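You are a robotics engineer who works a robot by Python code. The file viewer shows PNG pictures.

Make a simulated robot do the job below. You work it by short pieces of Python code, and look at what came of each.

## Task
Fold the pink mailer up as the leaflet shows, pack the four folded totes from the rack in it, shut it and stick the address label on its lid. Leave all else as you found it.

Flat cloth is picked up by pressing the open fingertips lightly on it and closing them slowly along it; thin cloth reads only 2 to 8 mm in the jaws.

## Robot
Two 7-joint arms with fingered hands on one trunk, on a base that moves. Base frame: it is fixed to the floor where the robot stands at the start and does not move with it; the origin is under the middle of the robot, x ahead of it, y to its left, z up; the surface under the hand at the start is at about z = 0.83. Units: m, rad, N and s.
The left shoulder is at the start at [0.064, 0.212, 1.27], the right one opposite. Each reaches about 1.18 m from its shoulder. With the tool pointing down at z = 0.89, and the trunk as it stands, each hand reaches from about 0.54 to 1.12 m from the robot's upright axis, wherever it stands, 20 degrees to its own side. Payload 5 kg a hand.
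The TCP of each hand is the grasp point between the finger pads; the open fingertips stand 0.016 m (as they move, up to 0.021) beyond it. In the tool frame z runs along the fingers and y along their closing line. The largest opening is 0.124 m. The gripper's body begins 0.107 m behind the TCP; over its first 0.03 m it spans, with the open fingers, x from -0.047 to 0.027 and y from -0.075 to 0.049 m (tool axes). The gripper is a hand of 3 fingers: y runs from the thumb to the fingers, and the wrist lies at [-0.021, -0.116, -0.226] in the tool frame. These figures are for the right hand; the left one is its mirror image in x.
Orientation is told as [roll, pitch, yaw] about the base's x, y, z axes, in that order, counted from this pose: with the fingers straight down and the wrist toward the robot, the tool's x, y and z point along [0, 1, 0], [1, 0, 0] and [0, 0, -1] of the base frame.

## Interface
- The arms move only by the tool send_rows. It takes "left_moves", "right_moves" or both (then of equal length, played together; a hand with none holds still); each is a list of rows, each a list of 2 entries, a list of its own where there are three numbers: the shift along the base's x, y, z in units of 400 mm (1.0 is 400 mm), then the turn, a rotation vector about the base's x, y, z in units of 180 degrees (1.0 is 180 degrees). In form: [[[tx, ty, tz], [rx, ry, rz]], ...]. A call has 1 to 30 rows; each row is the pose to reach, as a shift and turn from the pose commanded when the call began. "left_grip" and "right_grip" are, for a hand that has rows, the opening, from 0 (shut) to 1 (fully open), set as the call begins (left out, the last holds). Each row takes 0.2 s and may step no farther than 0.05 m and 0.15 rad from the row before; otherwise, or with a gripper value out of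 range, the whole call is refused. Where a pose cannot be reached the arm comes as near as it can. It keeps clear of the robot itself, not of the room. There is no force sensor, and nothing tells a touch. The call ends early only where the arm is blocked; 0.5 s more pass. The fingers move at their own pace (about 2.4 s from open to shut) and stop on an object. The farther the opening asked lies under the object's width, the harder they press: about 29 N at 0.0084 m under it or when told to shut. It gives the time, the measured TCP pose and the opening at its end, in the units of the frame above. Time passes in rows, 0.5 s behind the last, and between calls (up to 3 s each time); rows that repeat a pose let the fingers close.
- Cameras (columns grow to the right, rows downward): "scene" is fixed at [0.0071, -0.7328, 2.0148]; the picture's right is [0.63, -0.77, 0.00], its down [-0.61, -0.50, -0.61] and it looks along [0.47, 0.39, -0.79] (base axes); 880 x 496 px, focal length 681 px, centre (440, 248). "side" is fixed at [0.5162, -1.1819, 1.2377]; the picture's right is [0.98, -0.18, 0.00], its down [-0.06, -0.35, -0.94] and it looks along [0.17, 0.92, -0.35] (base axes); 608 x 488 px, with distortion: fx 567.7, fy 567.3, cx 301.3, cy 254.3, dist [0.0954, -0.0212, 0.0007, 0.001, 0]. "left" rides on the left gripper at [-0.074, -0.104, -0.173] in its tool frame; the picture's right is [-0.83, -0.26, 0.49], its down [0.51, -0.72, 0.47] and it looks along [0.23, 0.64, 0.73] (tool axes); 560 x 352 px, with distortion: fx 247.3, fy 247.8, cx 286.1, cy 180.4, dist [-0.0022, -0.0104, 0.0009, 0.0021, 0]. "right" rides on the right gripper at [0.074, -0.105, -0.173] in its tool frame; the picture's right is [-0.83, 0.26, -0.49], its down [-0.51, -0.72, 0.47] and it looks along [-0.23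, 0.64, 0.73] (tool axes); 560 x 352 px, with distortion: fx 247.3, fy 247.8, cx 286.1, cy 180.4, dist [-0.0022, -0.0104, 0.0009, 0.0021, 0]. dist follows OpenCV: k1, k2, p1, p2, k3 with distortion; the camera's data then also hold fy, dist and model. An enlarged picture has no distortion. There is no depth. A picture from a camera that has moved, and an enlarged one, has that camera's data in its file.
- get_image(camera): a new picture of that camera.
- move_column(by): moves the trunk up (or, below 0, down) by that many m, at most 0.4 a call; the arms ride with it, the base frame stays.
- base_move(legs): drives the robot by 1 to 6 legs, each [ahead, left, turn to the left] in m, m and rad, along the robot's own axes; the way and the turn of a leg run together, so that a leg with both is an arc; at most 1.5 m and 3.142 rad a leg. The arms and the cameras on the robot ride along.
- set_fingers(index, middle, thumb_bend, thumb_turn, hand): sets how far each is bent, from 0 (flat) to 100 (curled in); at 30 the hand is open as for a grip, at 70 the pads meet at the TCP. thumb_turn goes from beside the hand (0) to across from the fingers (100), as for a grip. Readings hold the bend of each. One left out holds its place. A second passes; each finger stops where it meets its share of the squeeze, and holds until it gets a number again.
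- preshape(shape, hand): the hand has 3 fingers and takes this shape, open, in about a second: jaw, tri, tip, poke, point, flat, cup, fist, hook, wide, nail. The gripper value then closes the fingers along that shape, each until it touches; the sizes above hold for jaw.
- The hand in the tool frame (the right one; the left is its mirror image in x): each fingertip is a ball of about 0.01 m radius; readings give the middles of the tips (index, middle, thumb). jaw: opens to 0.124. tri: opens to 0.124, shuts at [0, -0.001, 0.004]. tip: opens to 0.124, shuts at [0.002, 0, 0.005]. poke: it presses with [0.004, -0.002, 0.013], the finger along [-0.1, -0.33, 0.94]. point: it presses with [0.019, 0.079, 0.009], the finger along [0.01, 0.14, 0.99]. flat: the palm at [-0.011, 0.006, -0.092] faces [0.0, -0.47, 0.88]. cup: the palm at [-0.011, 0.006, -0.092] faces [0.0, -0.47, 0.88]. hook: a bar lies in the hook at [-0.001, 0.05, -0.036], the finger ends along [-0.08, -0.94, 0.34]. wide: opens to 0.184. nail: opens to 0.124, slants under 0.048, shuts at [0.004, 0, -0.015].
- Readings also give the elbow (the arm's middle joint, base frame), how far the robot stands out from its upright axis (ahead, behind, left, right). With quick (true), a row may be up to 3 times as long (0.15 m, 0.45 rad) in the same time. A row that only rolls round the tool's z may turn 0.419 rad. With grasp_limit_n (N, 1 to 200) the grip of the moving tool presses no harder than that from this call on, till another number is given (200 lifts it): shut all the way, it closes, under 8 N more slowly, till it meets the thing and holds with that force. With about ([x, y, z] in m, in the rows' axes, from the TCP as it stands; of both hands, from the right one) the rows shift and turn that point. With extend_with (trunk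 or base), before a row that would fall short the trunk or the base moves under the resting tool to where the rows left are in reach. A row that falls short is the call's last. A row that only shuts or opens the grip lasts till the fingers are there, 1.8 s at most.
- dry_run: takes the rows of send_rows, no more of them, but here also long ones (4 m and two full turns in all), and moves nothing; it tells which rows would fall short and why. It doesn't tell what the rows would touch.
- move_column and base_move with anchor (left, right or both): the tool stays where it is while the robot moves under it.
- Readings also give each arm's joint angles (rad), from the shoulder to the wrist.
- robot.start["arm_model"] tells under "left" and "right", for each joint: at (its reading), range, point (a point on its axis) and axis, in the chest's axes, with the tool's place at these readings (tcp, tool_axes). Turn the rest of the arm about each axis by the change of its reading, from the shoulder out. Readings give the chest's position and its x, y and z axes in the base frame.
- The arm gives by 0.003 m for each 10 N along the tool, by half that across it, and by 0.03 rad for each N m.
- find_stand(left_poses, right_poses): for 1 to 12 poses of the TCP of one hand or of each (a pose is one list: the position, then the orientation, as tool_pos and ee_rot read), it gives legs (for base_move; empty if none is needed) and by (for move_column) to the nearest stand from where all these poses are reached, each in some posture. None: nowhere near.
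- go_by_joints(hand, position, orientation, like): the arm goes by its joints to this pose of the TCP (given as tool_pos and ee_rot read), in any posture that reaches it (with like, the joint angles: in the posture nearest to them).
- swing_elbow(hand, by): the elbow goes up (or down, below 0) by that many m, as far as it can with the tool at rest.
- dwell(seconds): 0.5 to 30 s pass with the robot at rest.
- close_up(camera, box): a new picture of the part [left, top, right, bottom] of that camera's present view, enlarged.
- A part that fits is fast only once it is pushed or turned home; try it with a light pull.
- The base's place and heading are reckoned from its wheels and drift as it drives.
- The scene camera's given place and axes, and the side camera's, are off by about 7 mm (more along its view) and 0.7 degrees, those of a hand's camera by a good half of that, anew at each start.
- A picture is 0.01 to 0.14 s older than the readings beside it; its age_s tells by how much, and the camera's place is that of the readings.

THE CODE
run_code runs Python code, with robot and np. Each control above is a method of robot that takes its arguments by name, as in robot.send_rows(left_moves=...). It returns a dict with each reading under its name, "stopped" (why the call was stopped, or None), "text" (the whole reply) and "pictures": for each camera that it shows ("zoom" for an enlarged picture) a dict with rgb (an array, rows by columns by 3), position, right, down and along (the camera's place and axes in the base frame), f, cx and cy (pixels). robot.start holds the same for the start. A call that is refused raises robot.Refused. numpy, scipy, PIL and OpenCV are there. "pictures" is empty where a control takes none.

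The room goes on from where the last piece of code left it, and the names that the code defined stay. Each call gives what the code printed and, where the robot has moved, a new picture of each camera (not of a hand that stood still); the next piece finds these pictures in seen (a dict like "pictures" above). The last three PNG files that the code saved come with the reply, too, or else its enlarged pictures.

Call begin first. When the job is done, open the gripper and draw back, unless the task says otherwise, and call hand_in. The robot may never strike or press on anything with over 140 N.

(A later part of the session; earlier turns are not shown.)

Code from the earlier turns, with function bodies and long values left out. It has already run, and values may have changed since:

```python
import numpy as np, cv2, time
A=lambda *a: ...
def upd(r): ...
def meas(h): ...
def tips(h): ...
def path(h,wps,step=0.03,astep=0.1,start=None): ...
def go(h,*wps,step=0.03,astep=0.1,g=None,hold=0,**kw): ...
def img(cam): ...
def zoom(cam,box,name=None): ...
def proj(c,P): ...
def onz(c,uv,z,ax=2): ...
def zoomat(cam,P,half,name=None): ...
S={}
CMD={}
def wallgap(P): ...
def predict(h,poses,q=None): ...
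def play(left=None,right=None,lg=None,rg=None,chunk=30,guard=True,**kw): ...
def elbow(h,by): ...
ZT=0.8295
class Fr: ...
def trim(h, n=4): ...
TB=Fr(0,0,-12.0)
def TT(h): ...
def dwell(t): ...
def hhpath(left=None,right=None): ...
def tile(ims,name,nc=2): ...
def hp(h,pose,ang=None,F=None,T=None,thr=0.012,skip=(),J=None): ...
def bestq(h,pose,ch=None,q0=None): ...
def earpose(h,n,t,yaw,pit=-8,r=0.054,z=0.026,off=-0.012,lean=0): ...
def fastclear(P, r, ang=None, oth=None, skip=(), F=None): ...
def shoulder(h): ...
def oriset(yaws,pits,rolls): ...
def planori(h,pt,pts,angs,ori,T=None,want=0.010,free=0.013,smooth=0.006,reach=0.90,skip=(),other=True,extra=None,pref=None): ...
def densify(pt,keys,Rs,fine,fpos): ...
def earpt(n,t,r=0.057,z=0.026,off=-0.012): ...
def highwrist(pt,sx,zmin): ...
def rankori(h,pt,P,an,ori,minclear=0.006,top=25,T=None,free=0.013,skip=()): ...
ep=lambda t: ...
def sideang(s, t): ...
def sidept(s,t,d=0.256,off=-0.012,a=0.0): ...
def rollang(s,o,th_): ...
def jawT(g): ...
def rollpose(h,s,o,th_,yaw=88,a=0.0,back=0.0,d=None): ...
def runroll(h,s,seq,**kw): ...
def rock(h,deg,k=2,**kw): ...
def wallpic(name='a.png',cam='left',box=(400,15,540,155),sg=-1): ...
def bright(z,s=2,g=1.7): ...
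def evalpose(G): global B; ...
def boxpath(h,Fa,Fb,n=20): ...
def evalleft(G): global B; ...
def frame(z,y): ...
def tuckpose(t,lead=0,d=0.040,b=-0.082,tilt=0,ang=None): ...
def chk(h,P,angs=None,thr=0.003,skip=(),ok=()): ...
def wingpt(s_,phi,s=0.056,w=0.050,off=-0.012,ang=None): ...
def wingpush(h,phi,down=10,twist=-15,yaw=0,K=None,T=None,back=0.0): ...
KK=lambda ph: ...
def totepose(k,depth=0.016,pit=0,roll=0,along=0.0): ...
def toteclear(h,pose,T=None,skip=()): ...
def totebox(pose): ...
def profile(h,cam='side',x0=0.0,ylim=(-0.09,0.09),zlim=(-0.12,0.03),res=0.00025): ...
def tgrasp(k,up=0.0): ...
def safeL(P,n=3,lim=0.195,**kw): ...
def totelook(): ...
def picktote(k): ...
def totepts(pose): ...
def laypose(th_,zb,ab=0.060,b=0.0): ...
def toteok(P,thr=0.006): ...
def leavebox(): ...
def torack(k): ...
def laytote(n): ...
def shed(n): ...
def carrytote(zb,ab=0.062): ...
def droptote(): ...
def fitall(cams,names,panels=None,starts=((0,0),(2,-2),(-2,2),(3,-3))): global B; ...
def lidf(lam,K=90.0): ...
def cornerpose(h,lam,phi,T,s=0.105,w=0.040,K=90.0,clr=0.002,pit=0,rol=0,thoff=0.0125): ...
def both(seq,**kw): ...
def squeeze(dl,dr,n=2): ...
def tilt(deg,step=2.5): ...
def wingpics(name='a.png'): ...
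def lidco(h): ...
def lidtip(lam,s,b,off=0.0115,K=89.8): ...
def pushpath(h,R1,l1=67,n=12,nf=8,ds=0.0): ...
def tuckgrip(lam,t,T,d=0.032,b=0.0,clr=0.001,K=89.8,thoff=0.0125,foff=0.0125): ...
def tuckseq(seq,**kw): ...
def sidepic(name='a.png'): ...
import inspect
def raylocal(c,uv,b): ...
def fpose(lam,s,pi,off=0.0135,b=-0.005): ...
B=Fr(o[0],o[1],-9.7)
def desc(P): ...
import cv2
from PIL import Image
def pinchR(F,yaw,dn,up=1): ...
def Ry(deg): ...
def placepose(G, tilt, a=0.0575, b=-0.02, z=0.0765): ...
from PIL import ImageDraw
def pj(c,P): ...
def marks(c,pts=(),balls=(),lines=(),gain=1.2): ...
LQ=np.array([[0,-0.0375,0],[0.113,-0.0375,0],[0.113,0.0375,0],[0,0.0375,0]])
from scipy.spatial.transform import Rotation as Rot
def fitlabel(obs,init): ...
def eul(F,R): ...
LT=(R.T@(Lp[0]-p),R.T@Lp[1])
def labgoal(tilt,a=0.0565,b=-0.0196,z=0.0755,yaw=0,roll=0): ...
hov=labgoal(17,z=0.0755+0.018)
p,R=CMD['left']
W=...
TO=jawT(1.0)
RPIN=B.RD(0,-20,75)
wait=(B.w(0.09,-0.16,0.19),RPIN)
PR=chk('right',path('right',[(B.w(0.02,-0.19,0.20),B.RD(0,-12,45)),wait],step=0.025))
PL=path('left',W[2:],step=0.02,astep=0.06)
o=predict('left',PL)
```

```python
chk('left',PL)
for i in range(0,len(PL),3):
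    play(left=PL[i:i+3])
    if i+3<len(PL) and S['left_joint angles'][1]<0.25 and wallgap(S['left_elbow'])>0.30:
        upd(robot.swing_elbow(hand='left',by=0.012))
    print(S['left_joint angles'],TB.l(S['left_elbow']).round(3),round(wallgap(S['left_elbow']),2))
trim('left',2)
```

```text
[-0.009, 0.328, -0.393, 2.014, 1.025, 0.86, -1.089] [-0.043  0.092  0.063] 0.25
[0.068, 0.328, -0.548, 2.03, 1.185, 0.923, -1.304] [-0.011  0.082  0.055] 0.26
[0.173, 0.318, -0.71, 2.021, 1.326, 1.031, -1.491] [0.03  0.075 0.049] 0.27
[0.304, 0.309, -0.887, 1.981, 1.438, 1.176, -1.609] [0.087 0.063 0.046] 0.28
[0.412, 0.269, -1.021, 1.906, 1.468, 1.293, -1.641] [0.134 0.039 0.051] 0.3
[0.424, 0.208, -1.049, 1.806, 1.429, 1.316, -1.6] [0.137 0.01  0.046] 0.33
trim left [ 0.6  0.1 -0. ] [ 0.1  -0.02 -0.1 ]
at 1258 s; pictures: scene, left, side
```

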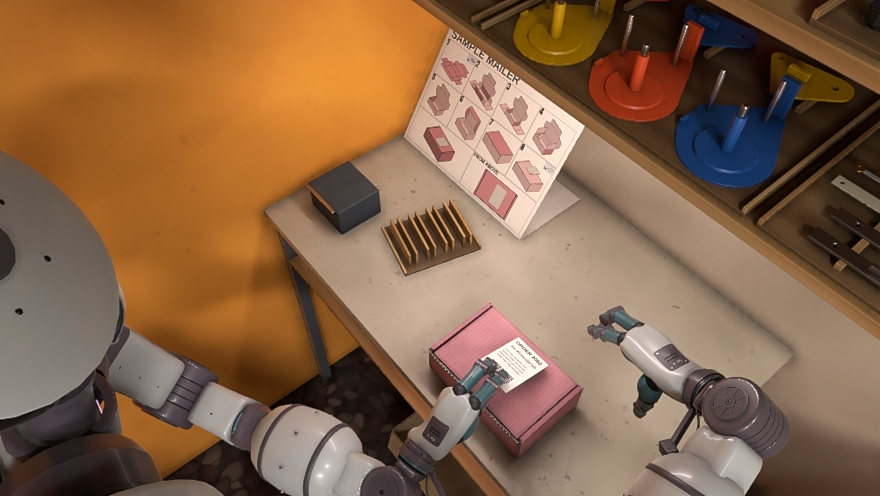

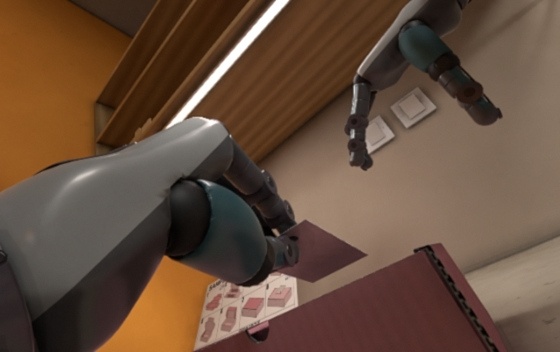

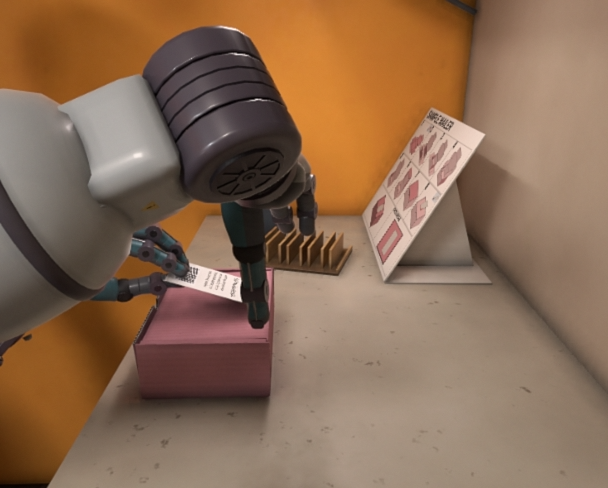

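```python
PR=chk('right',path('right',[(B.w(0.145,-0.15,0.19),RPIN)],step=0.025)); play(right=PR)
def labviews():
    C=B.w(0,-0.02,0.085)
    return zoomat('side',C,95),zoomat('scene',C,100),img('right')
def labnow():
    p,R=CMD['left']; return (p+R@LT[0],R@LT[1])
def labpts(L): return [L[0]+L[1]@q for q in LQ]
zd,zs,zr=labviews(); zr2=zoomat('right',B.w(0,-0.02,0.085),110)
boxq=[B.w(-0.0805,-0.117,0.0744),B.w(0.0775,-0.117,0.0755),B.w(0.0775,0.117,0.0755),B.w(-0.0805,0.117,0.0744)]
tile([marks(c,labpts(labnow())+boxq,gain=1.05) for c in (zd,zs,zr2)],'a.png',2)
```

```text
at 1262 s; pictures: scene, right, side, a.png
```

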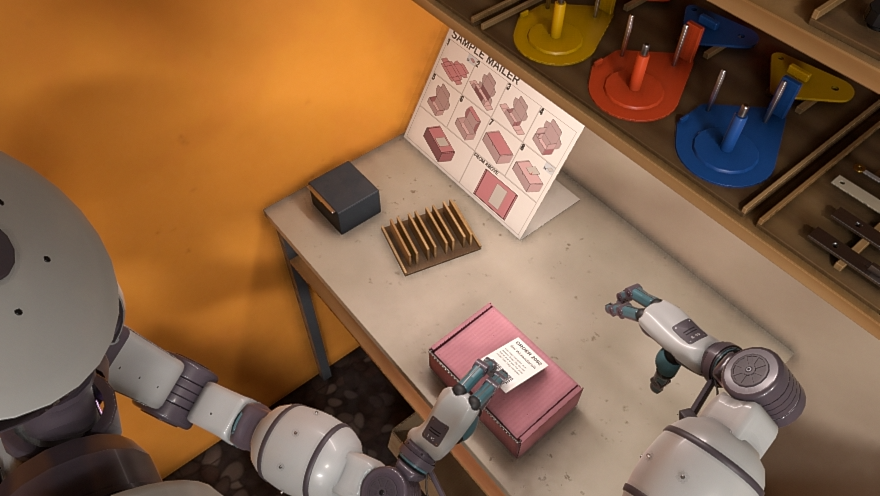

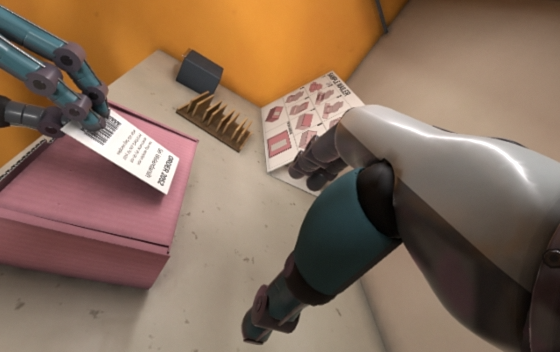

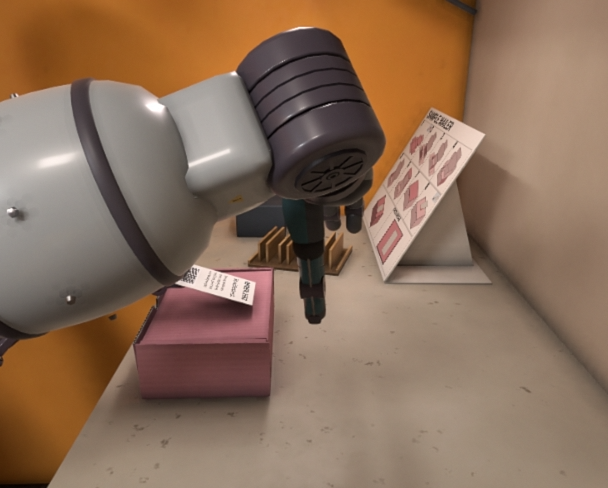

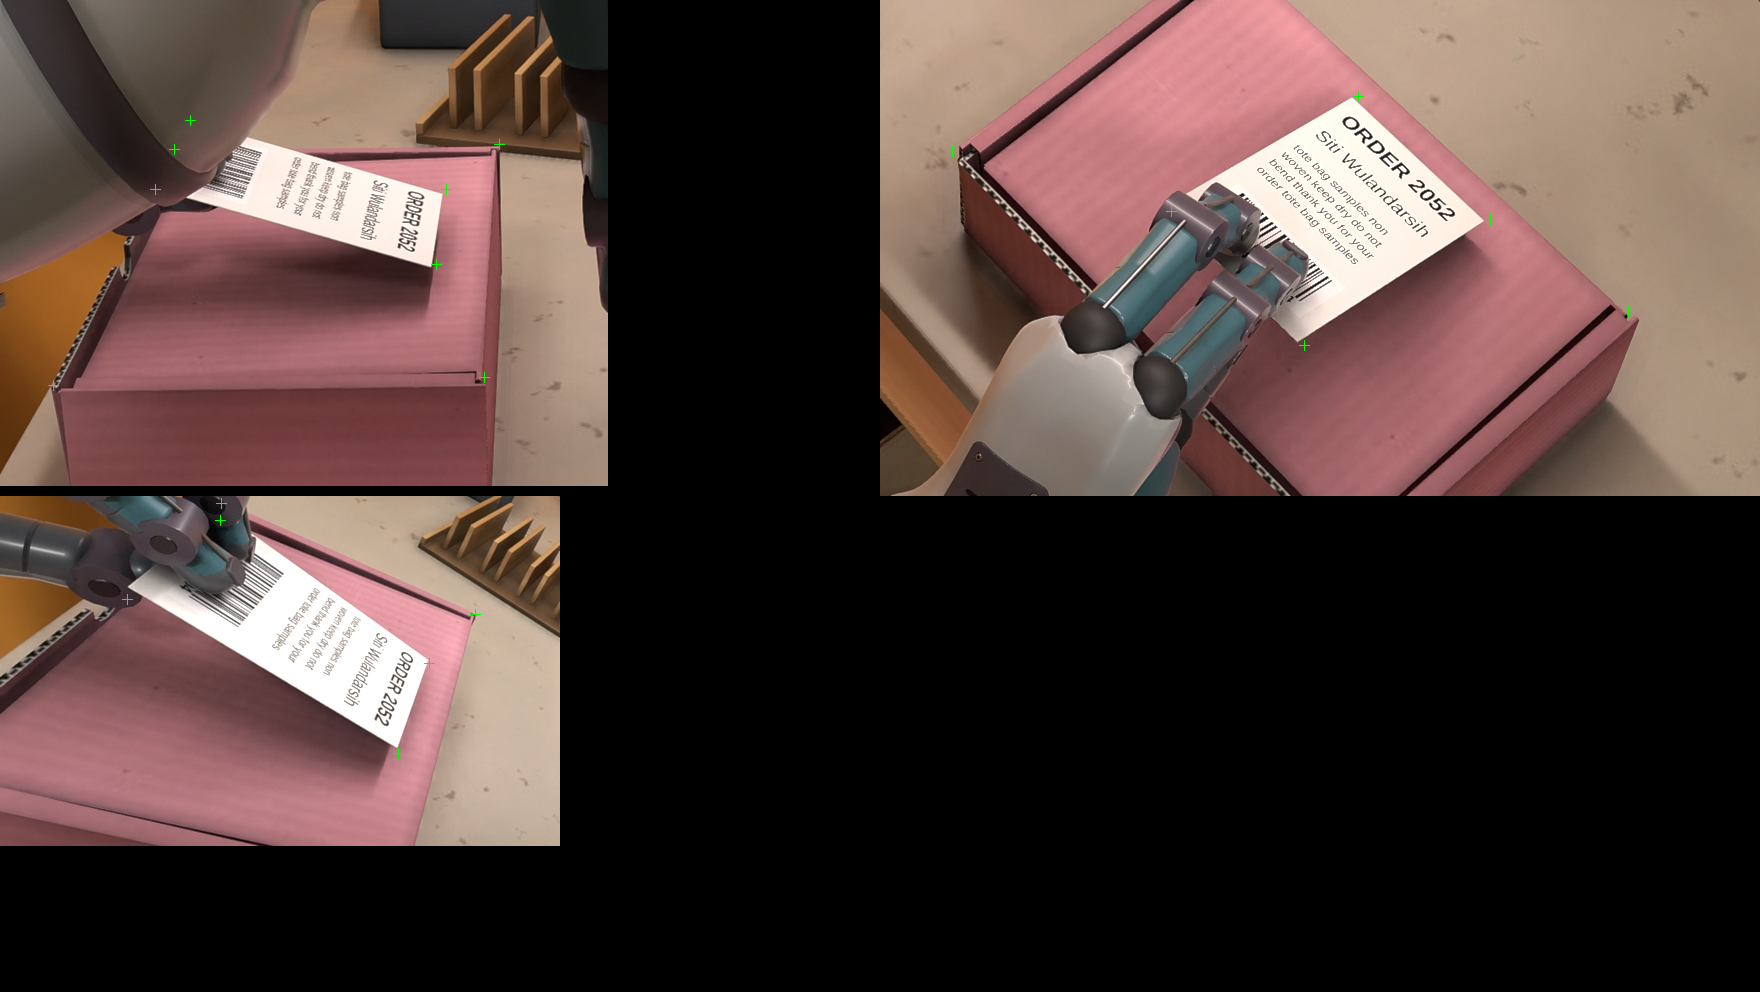

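```python
Lp=fitlabel([(zd,1,(432,267)),(zd,2,(442,194)),(zs,0,(417,341)),(zs,1,(603,221)),(zs,2,(472,98))],labnow())
print([B.l(q).round(4) for q in labpts(Lp)],eul(B,Lp[1]))
Lq=fitlabel([(zd,1,(432,267)),(zd,2,(442,194)),(zs,0,(417,341)),(zs,1,(603,221)),(zs,2,(472,98)),(zr2,0,(128,90)),(zr2,1,(397,251)),(zr2,2,(429,163))],labnow())
print([B.l(q).round(4) for q in labpts(Lq)],eul(B,Lq[1]))
zs3=zoom('scene',[400,292,615,462])
def topview(c,F,z=0.0752,k=4000,hw=0.135,hh_=0.10):
    a=np.linspace(hh_,-hh_,int(2*hh_*k)+1); b=np.linspace(hw,-hw,int(2*hw*k)+1); bb,aa=np.meshgrid(b,a)
    Pw=F.w(0,0,z)+aa[...,None]*F.R[:,0]+bb[...,None]*F.R[:,1]
    uv=np.array(proj(c,Pw.reshape(-1,3))).reshape(aa.shape+(2,)).astype(np.float32)
    im=cv2.remap(c['rgb'],uv[...,0],uv[...,1],cv2.INTER_CUBIC); I=Image.fromarray(im); d=ImageDraw.Draw(I)
    f=lambda a_,b_:((hw-b_)*k,(hh_-a_)*k)
    return I,d,f
I,d,f=topview(zs3,B)
for q in ([(-0.082,-0.1185),(0.0775,-0.1185),(0.0775,0.1185),(-0.082,0.1185)],[(-0.0565,-0.0571),(0.0565,-0.0571),(0.0565,0.0179),(-0.0565,0.0179)]):
    d.line([f(*x) for x in q+q[:1]],fill='cyan')
I.save('a.png')
```

```text
res [-0.4 -0.3  0.8  0.   0.4  0.2 -0.6 -0.1  0.   0.3]
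[array([-0.0521, -0.0539,  0.1271]), array([ 0.055 , -0.0549,  0.0914]), array([0.0555, 0.0201, 0.0907]), array([-0.0517,  0.0211,  0.1265])] [-0.53 18.46 -0.5 ]
res [-1.3 -3.2  0.2 -2.5  0.2 -1.8 -0.5 -0.9  0.1 -0.7  0.6  2.4 -2.8  2.9 -2.9  3.1]
[array([-0.0523, -0.0538,  0.1289]), array([ 0.0547, -0.055 ,  0.0927]), array([0.0553, 0.02  , 0.092 ]), array([-0.0517,  0.0212,  0.1282])] [-0.65 18.71 -0.57]
at 1264 s; pictures: a.png
```

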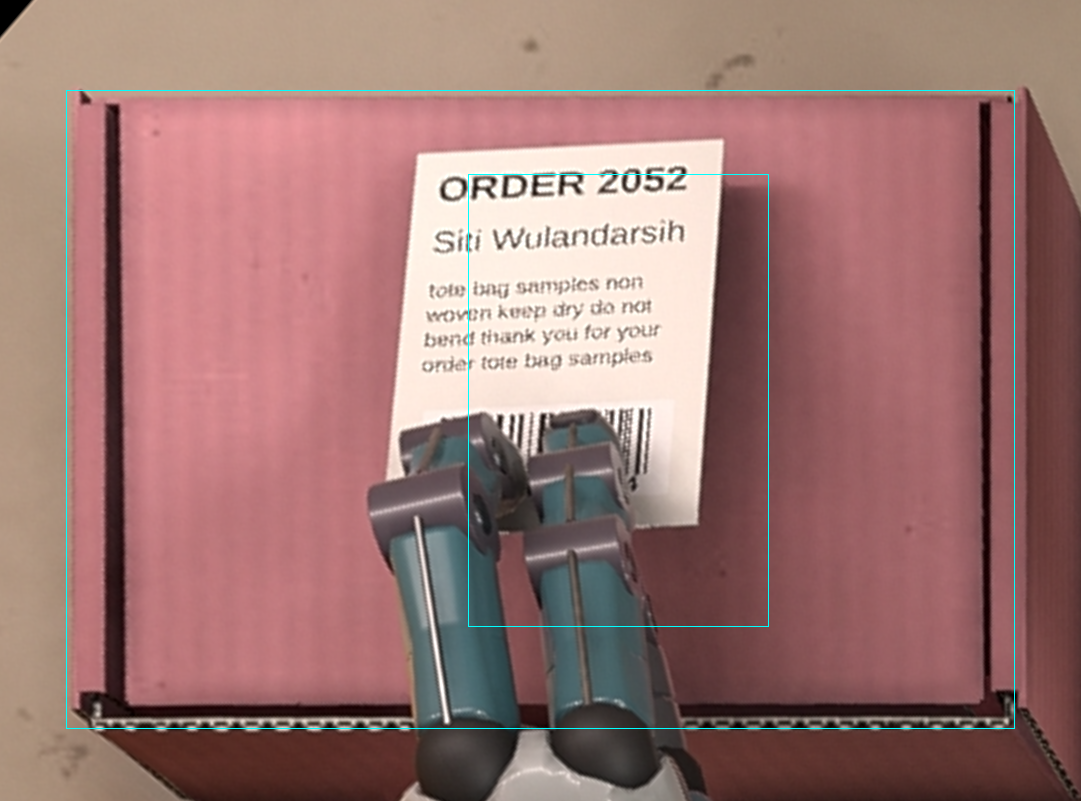

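```python
o=B.w(0,-0.0025,0); B=Fr(o[0],o[1],B.deg+0.2)
p,R=CMD['left']; LT=(R.T@(Lp[0]-p),R.T@Lp[1])
g1=labgoal(17,z=0.0752+0.004)
o=predict('left',[g1]); print(hp('left',g1,None,thr=0.012,J=o[0][3]))
go('left',g1,step=0.003,astep=0.02); trim('left',2)
PR=chk('right',path('right',[(B.w(0.135,-0.15,0.235),B.RD(0,-12,75))],step=0.025)); play(right=PR)
C=B.w(0,-0.02,0.085); zd=zoomat('side',C,85); zs=zoomat('scene',C,70); zr2=zoomat('right',C,95)
tgt=[B.w(a,b,0.0752-(0.0565-a)*0.04) for a,b in((-0.0565,-0.0571),(0.0565,-0.0571),(0.0565,0.0179),(-0.0565,0.0179),(-0.0565,-0.0571))]
tile([marks(c,labpts(labnow()),lines=[tgt],gain=1.05) for c in (zd,zs,zr2)],'a.png',2)
```

```text
[('F', 'thumb2', 11.9)]
trim left [ 0.3  0.6 -0.4] [-0.17  0.11  0.14]
at 1269 s; pictures: scene, right, left, side, a.png
```

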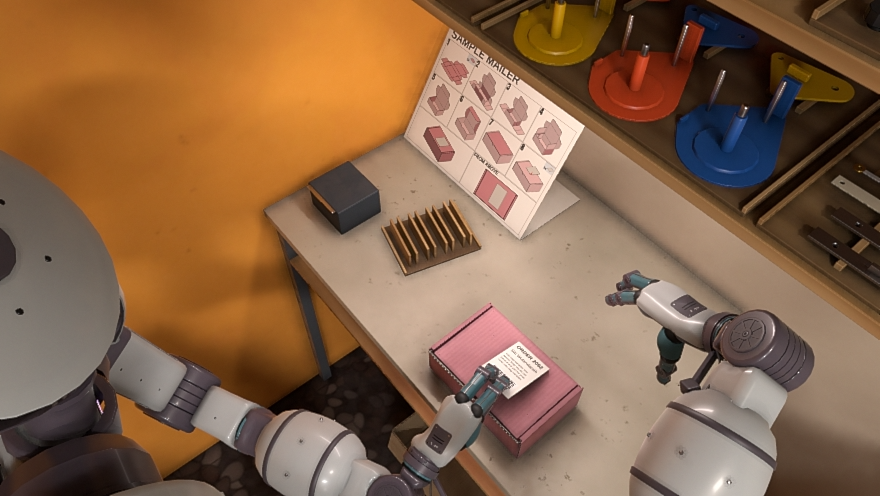

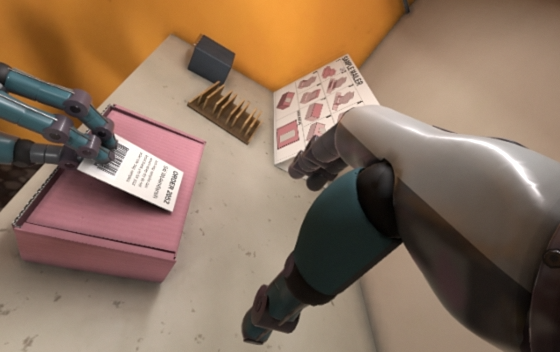

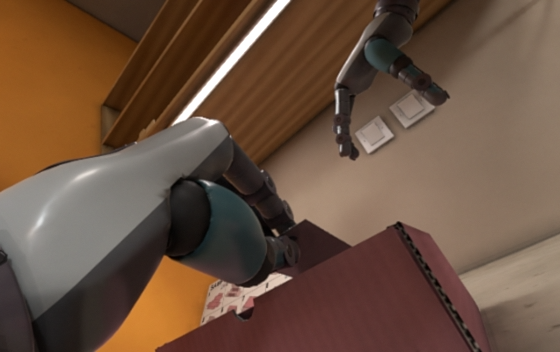

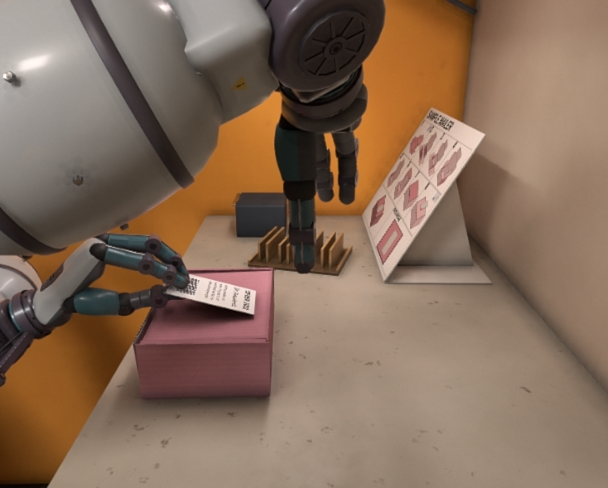

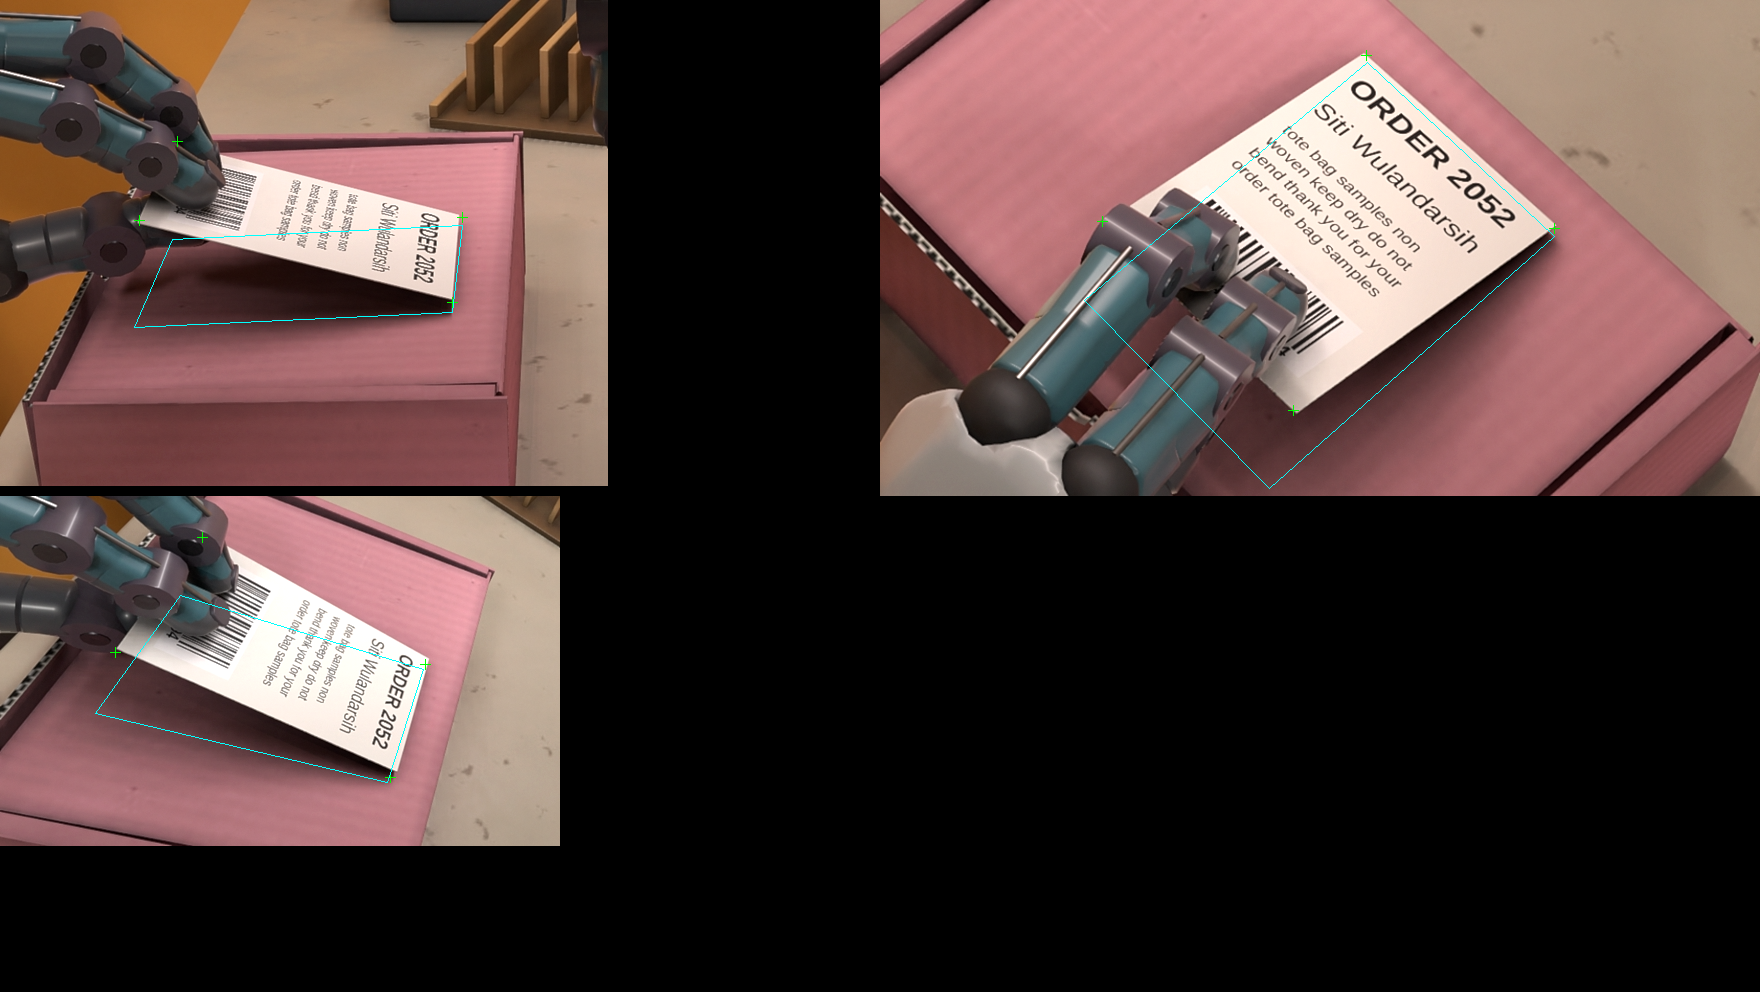

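```python
g2=labgoal(16.5,a=0.0563,z=0.0752-0.0008)
o=predict('left',[g2]); print(hp('left',g2,None,thr=0.012,J=o[0][3]))
go('left',g2,step=0.001,astep=0.01)
zd=zoomat('side',B.w(0.02,-0.03,0.08),55); zs=zoomat('scene',C,70); zr2=zoomat('right',B.w(0.03,-0.03,0.08),65)
tile([marks(c,labpts(labnow()),gain=1.05) for c in (zd,zs,zr2)],'a.png',2)
print(((meas('left')[0]-CMD['left'][0])@B.R*1000).round(1),TT('left').round(4).tolist(),S['left_bend'])
```

```text
[('F', 'thumb2', 6.0), ('F', 'thumb3', 10.9), ('lid', 'thumb2', 8.5), ('lid', 'thumb3', 11.0), ('tuck', 'thumb2', 8.5), ('tuck', 'thumb3', 11.0)]
[-0.7 -0.5 -0.4] [[-0.0078, 0.0062, 0.0051], [0.0166, 0.0079, 0.0044], [-0.0002, -0.01, 0.0036]] [70.0, 70.0, 70.0, 100.0]
at 1273 s; pictures: scene, left, side, a.png
```

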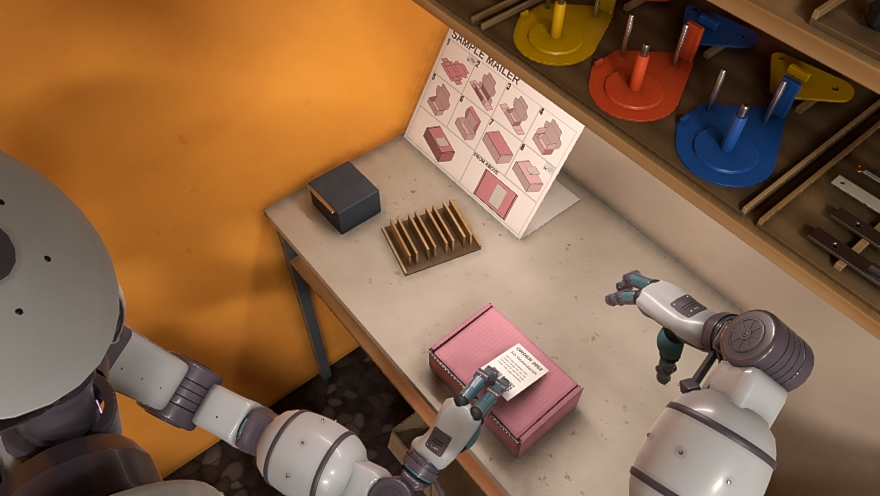

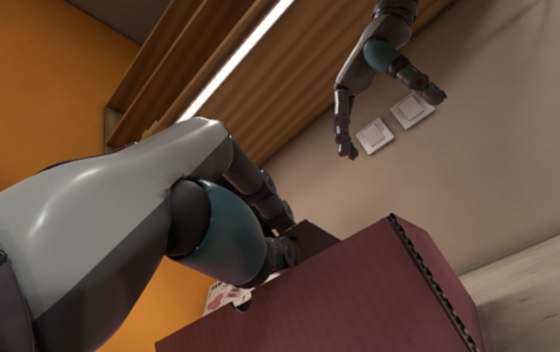

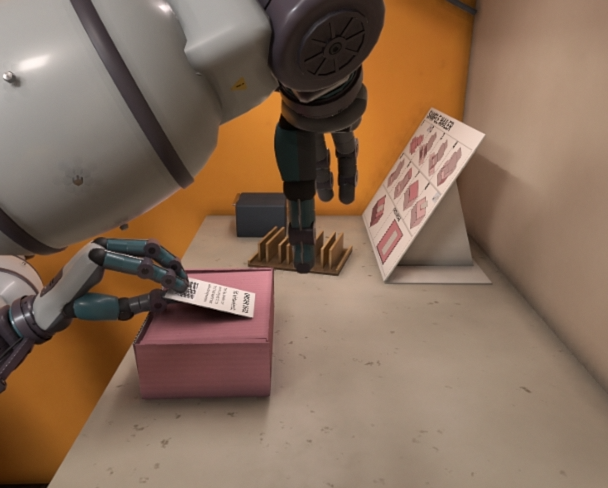

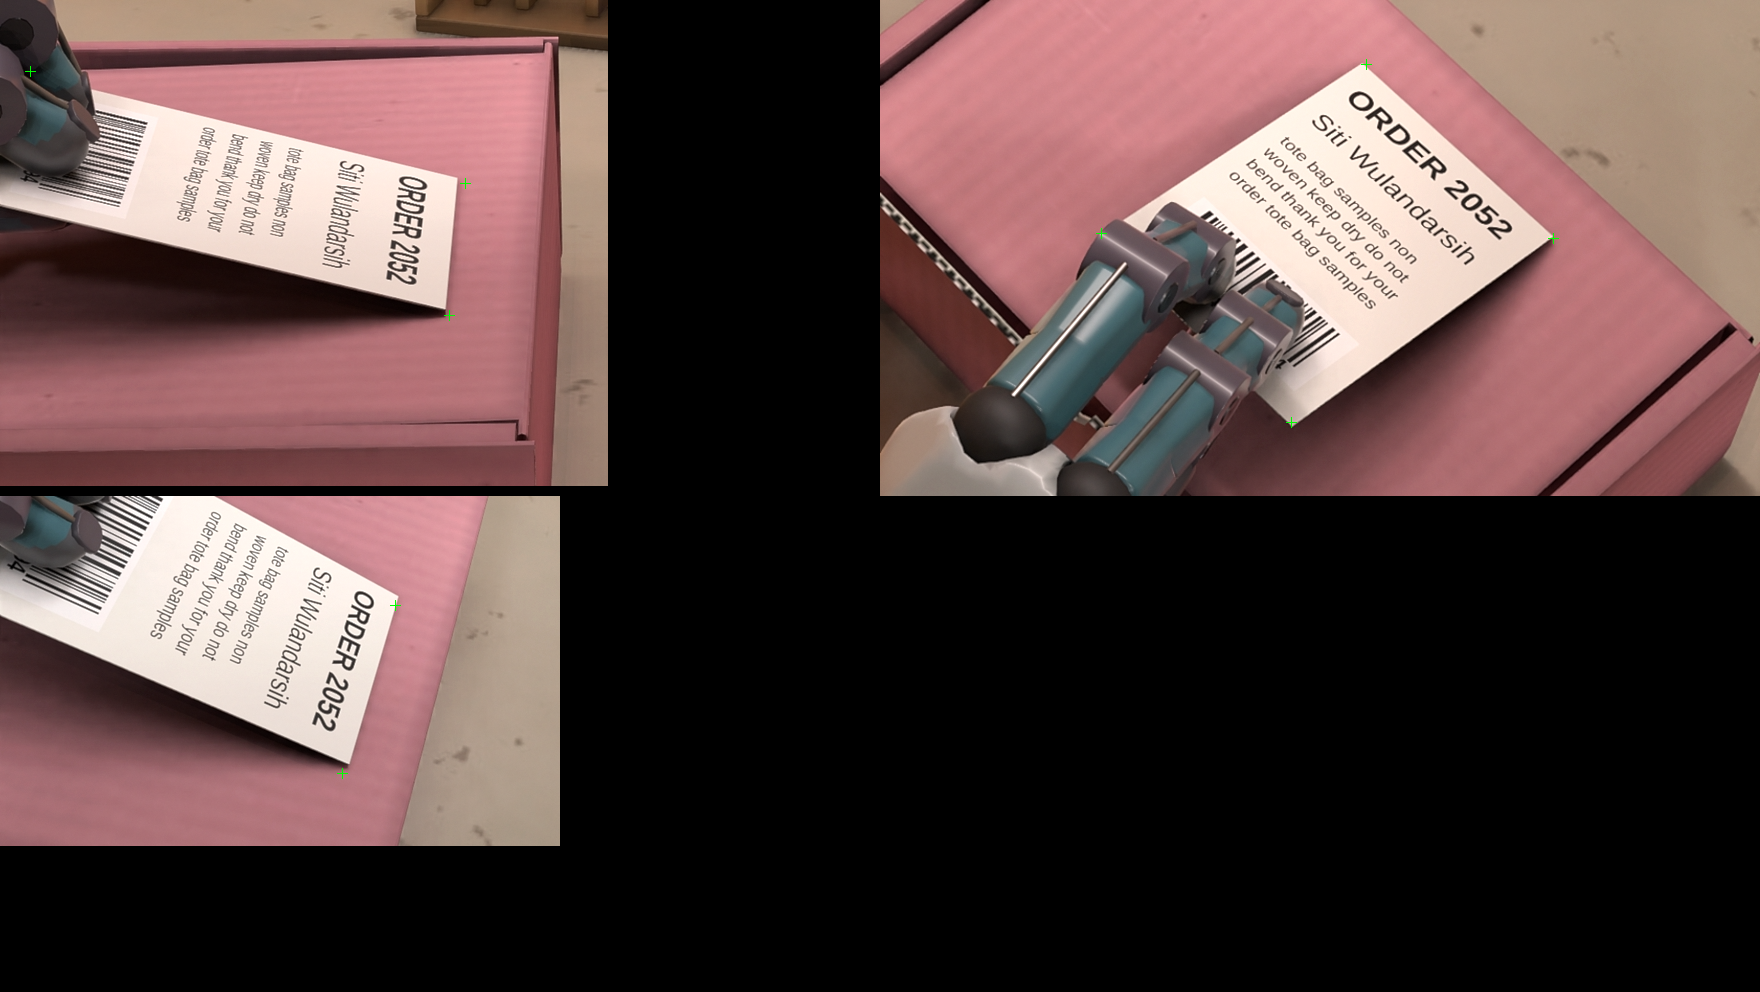

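```python
TO=TT('right'); print(TO.round(4).tolist()); TO=jawT(1.0)
def pinpose(a,b,z,R=RPIN): return (B.w(a,b,z)-R@TO[0],R)
W=[pinpose(0.075,-0.04,0.17),pinpose(0.0475,-0.0196,0.125),pinpose(0.0475,-0.0196,0.0894+0.005)]
PR=chk('right',path('right',W[:2],step=0.02)); play(right=PR)
PR=chk('right',path('right',W[2:],step=0.006)); print(hhpath(right=W[2:])); play(right=PR); trim('right',2)
def pinviews(name='a.png'):
    zd=zoomat('side',B.w(0.0,-0.03,0.085),80); zs=zoomat('scene',C,70); zr2=zoomat('right',B.w(0.04,-0.02,0.082),60); zr=zoomat('right',B.w(0.0,-0.02,0.085),110)
    tile([marks(c,gain=1.1) for c in (zd,zs,zr2,zr)],name,2); return zd,zs,zr2,zr
vv=pinviews(); print([B.l(t).round(4) for t in tips('right')])
```

```text
[[0.0082, 0.0711, 0.0037], [-0.0153, 0.0709, 0.0051], [0.0003, -0.0724, 0.0018]]
hand-hand (58.7, 'index3', 'index2', 0) lowest [(-15.2, 'wrist'), (37.7, 'thumb3')] ikerr 0.0 margin L 0.60 R 0.72 wall 0.340
58.7
trim right [ 0.6 -1.  -0.4] [ 0.19  0.15 -0.27]
[array([ 0.0483, -0.0212,  0.0958]), array([ 0.071 , -0.0271,  0.0943]), array([ 0.0196, -0.1537,  0.0482])]
at 1280 s; pictures: scene, right, side, a.png
```

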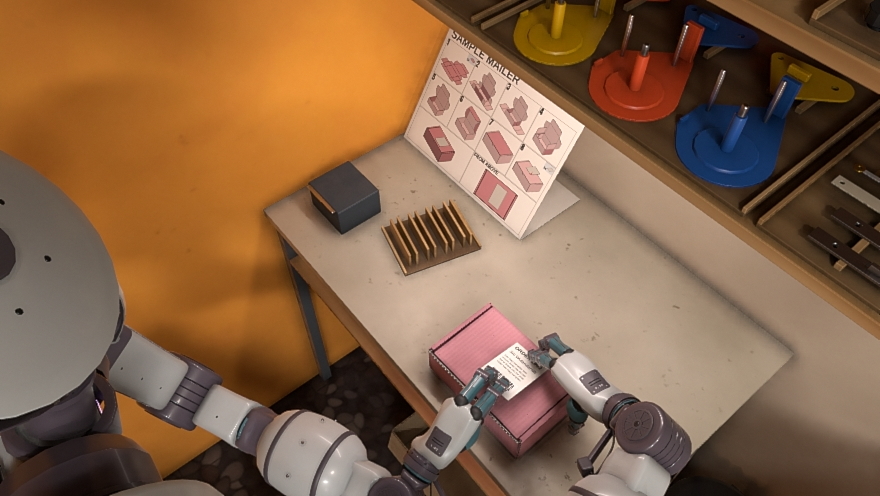

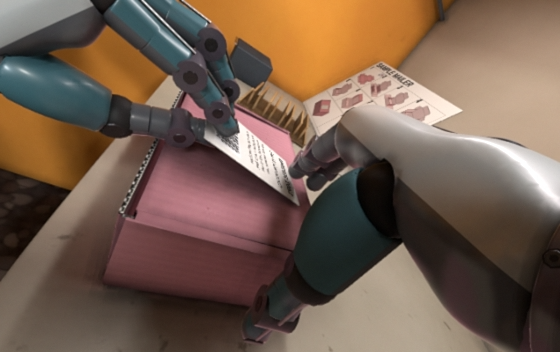

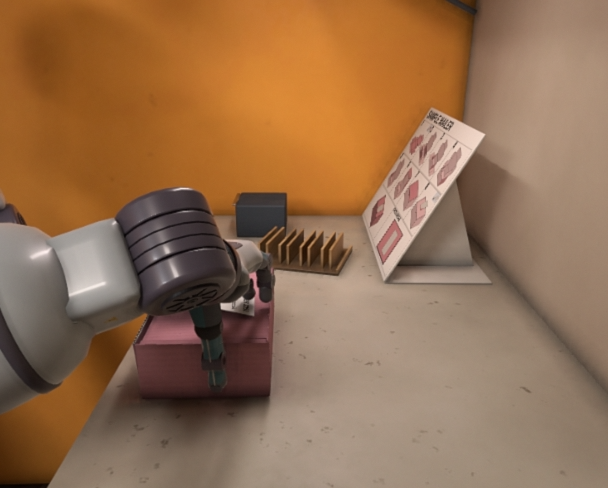

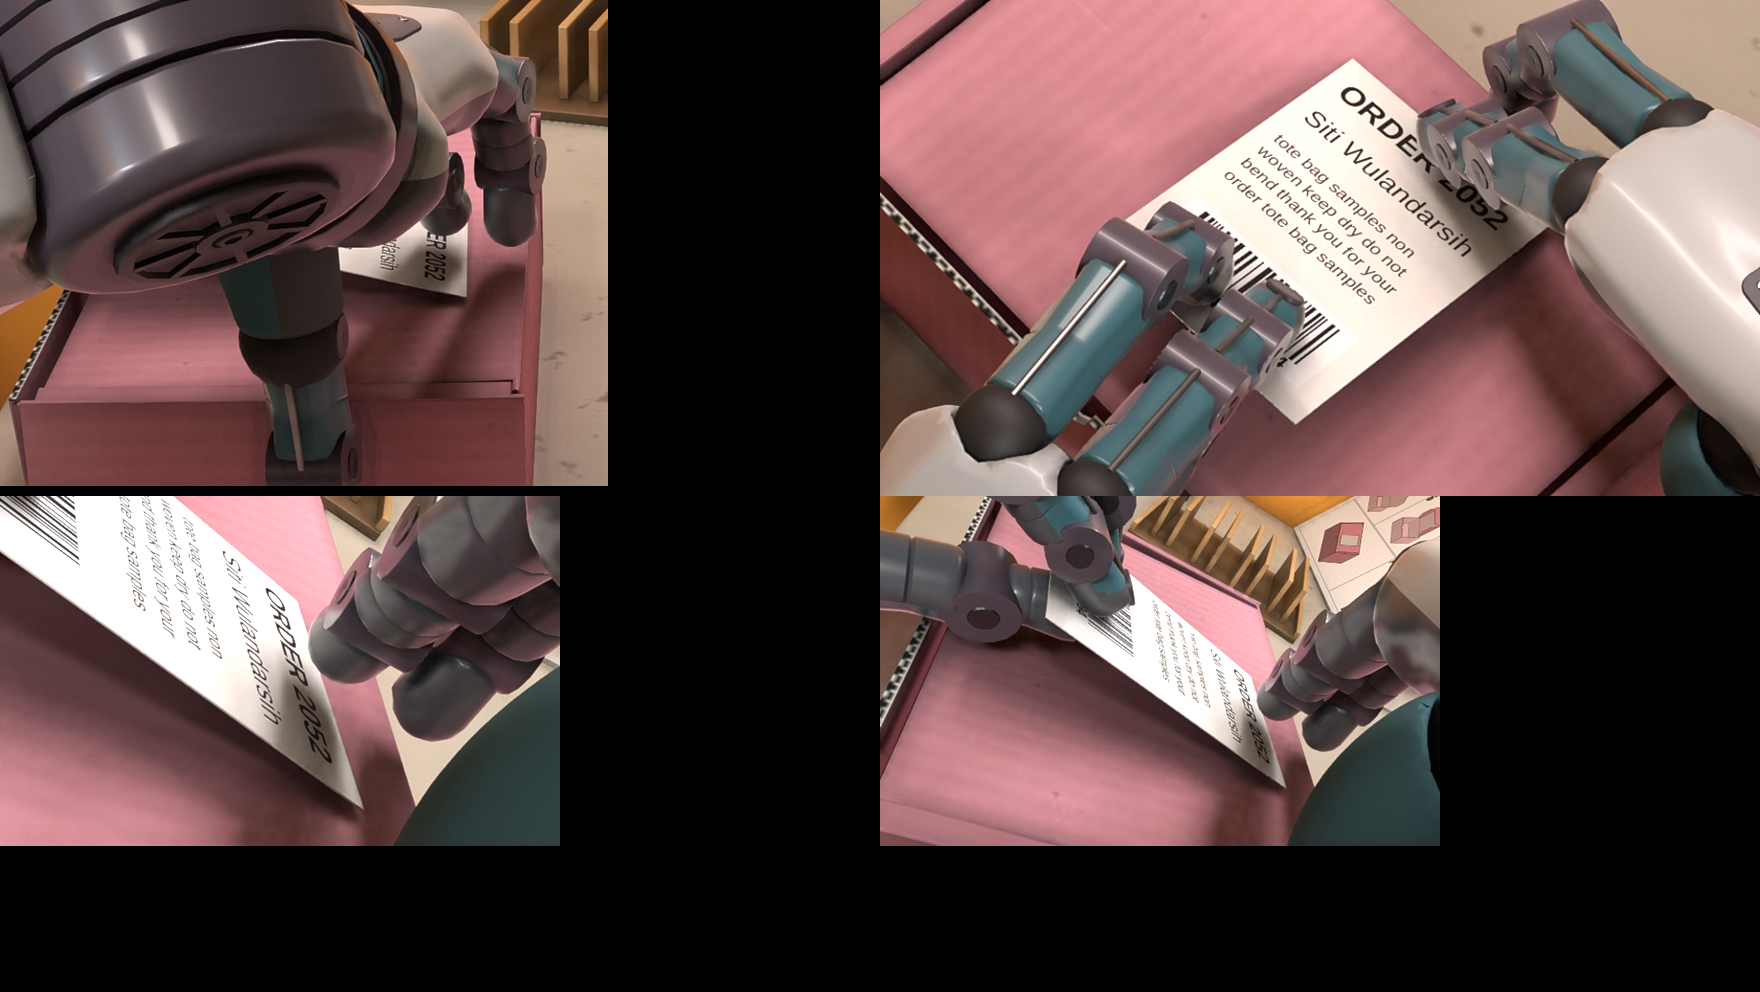

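```python
zd,zs,zr2,zr=vv
Lq=fitlabel([(zd,1,(466,297)),(zs,0,(416,424)),(zs,2,(473,58)),(zr2,2,(298,104)),(zr2,1,(363,312)),(zr,0,(165,120))],labnow())
print([B.l(q).round(4) for q in labpts(Lq)],eul(B,Lq[1]))
print(B.l(onz(zs,(473,58),ZT+0.0757)).round(4),B.l(onz(zd,(466,297),ZT+0.0757)).round(4))
print(((meas('left')[0]-CMD['left'][0])@B.R*1000).round(1),np.degrees(Rot.from_matrix(meas('left')[1]@CMD['left'][1].T).as_rotvec()).round(2),TT('left').round(4).tolist())
zs3=zoom('scene',[400,292,615,462]); I,d,f=topview(zs3,B,z=0.0755)
for q in ([(-0.082,-0.1185),(0.0775,-0.1185),(0.0775,0.1185),(-0.082,0.1185)],[(-0.0565,-0.0571),(0.0565,-0.0571),(0.0565,0.0179),(-0.0565,0.0179)]):
    d.line([f(*x) for x in q+q[:1]],fill='cyan')
I.save('a.png')
```

```text
res [-1.1 -5.7 -0.1 -1.1 -0.6 -0.5 -0.2 -0.1 -1.3  3.6  0.1  1.1]
[array([-0.0523, -0.0588,  0.1097]), array([ 0.0562, -0.054 ,  0.0788]), array([0.0528, 0.0209, 0.0784]), array([-0.0558,  0.0161,  0.1093])] [ 2.52 15.89 -0.3 ]
[0.0541 0.0217 0.0757] [ 0.0564 -0.0521  0.0757]
[-0.4 -0.3 -0.5] [-0.12 -0.11 -0.  ] [[-0.0078, 0.0062, 0.0051], [0.0166, 0.0079, 0.0044], [-0.0002, -0.01, 0.0036]]
at 1282 s; pictures: a.png
```

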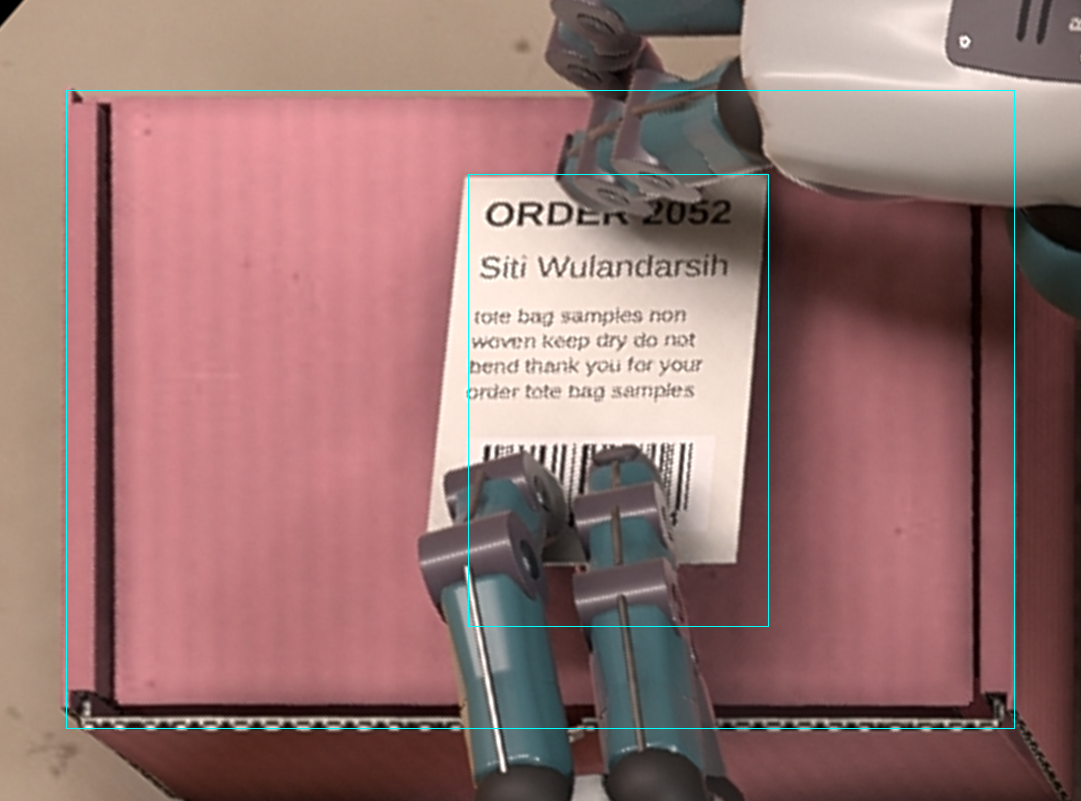

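```python
def labcorners(c):
    im=c['rgb'].astype(int); m=((im[...,1]>0.80*im[...,0])&(im[...,1]>175)).astype(np.uint8)
    return m
ims=[]
for k in range(4):
    c=zoomat('scene',C,70); I,d,f=topview(c,B,z=0.0755,k=4000,hw=0.075,hh_=0.07)
    q=[(-0.0565,-0.0571),(0.0565,-0.0571),(0.0565,0.0179),(-0.0565,0.0179)]; d.line([f(*x) for x in q+q[:1]],fill='cyan'); ims.append(np.array(I))
    if k<3: dwell(0.5+0.3*k)
tile(ims,'a.png',2)
```

```text
at 1291 s; pictures: scene, side, a.png
```

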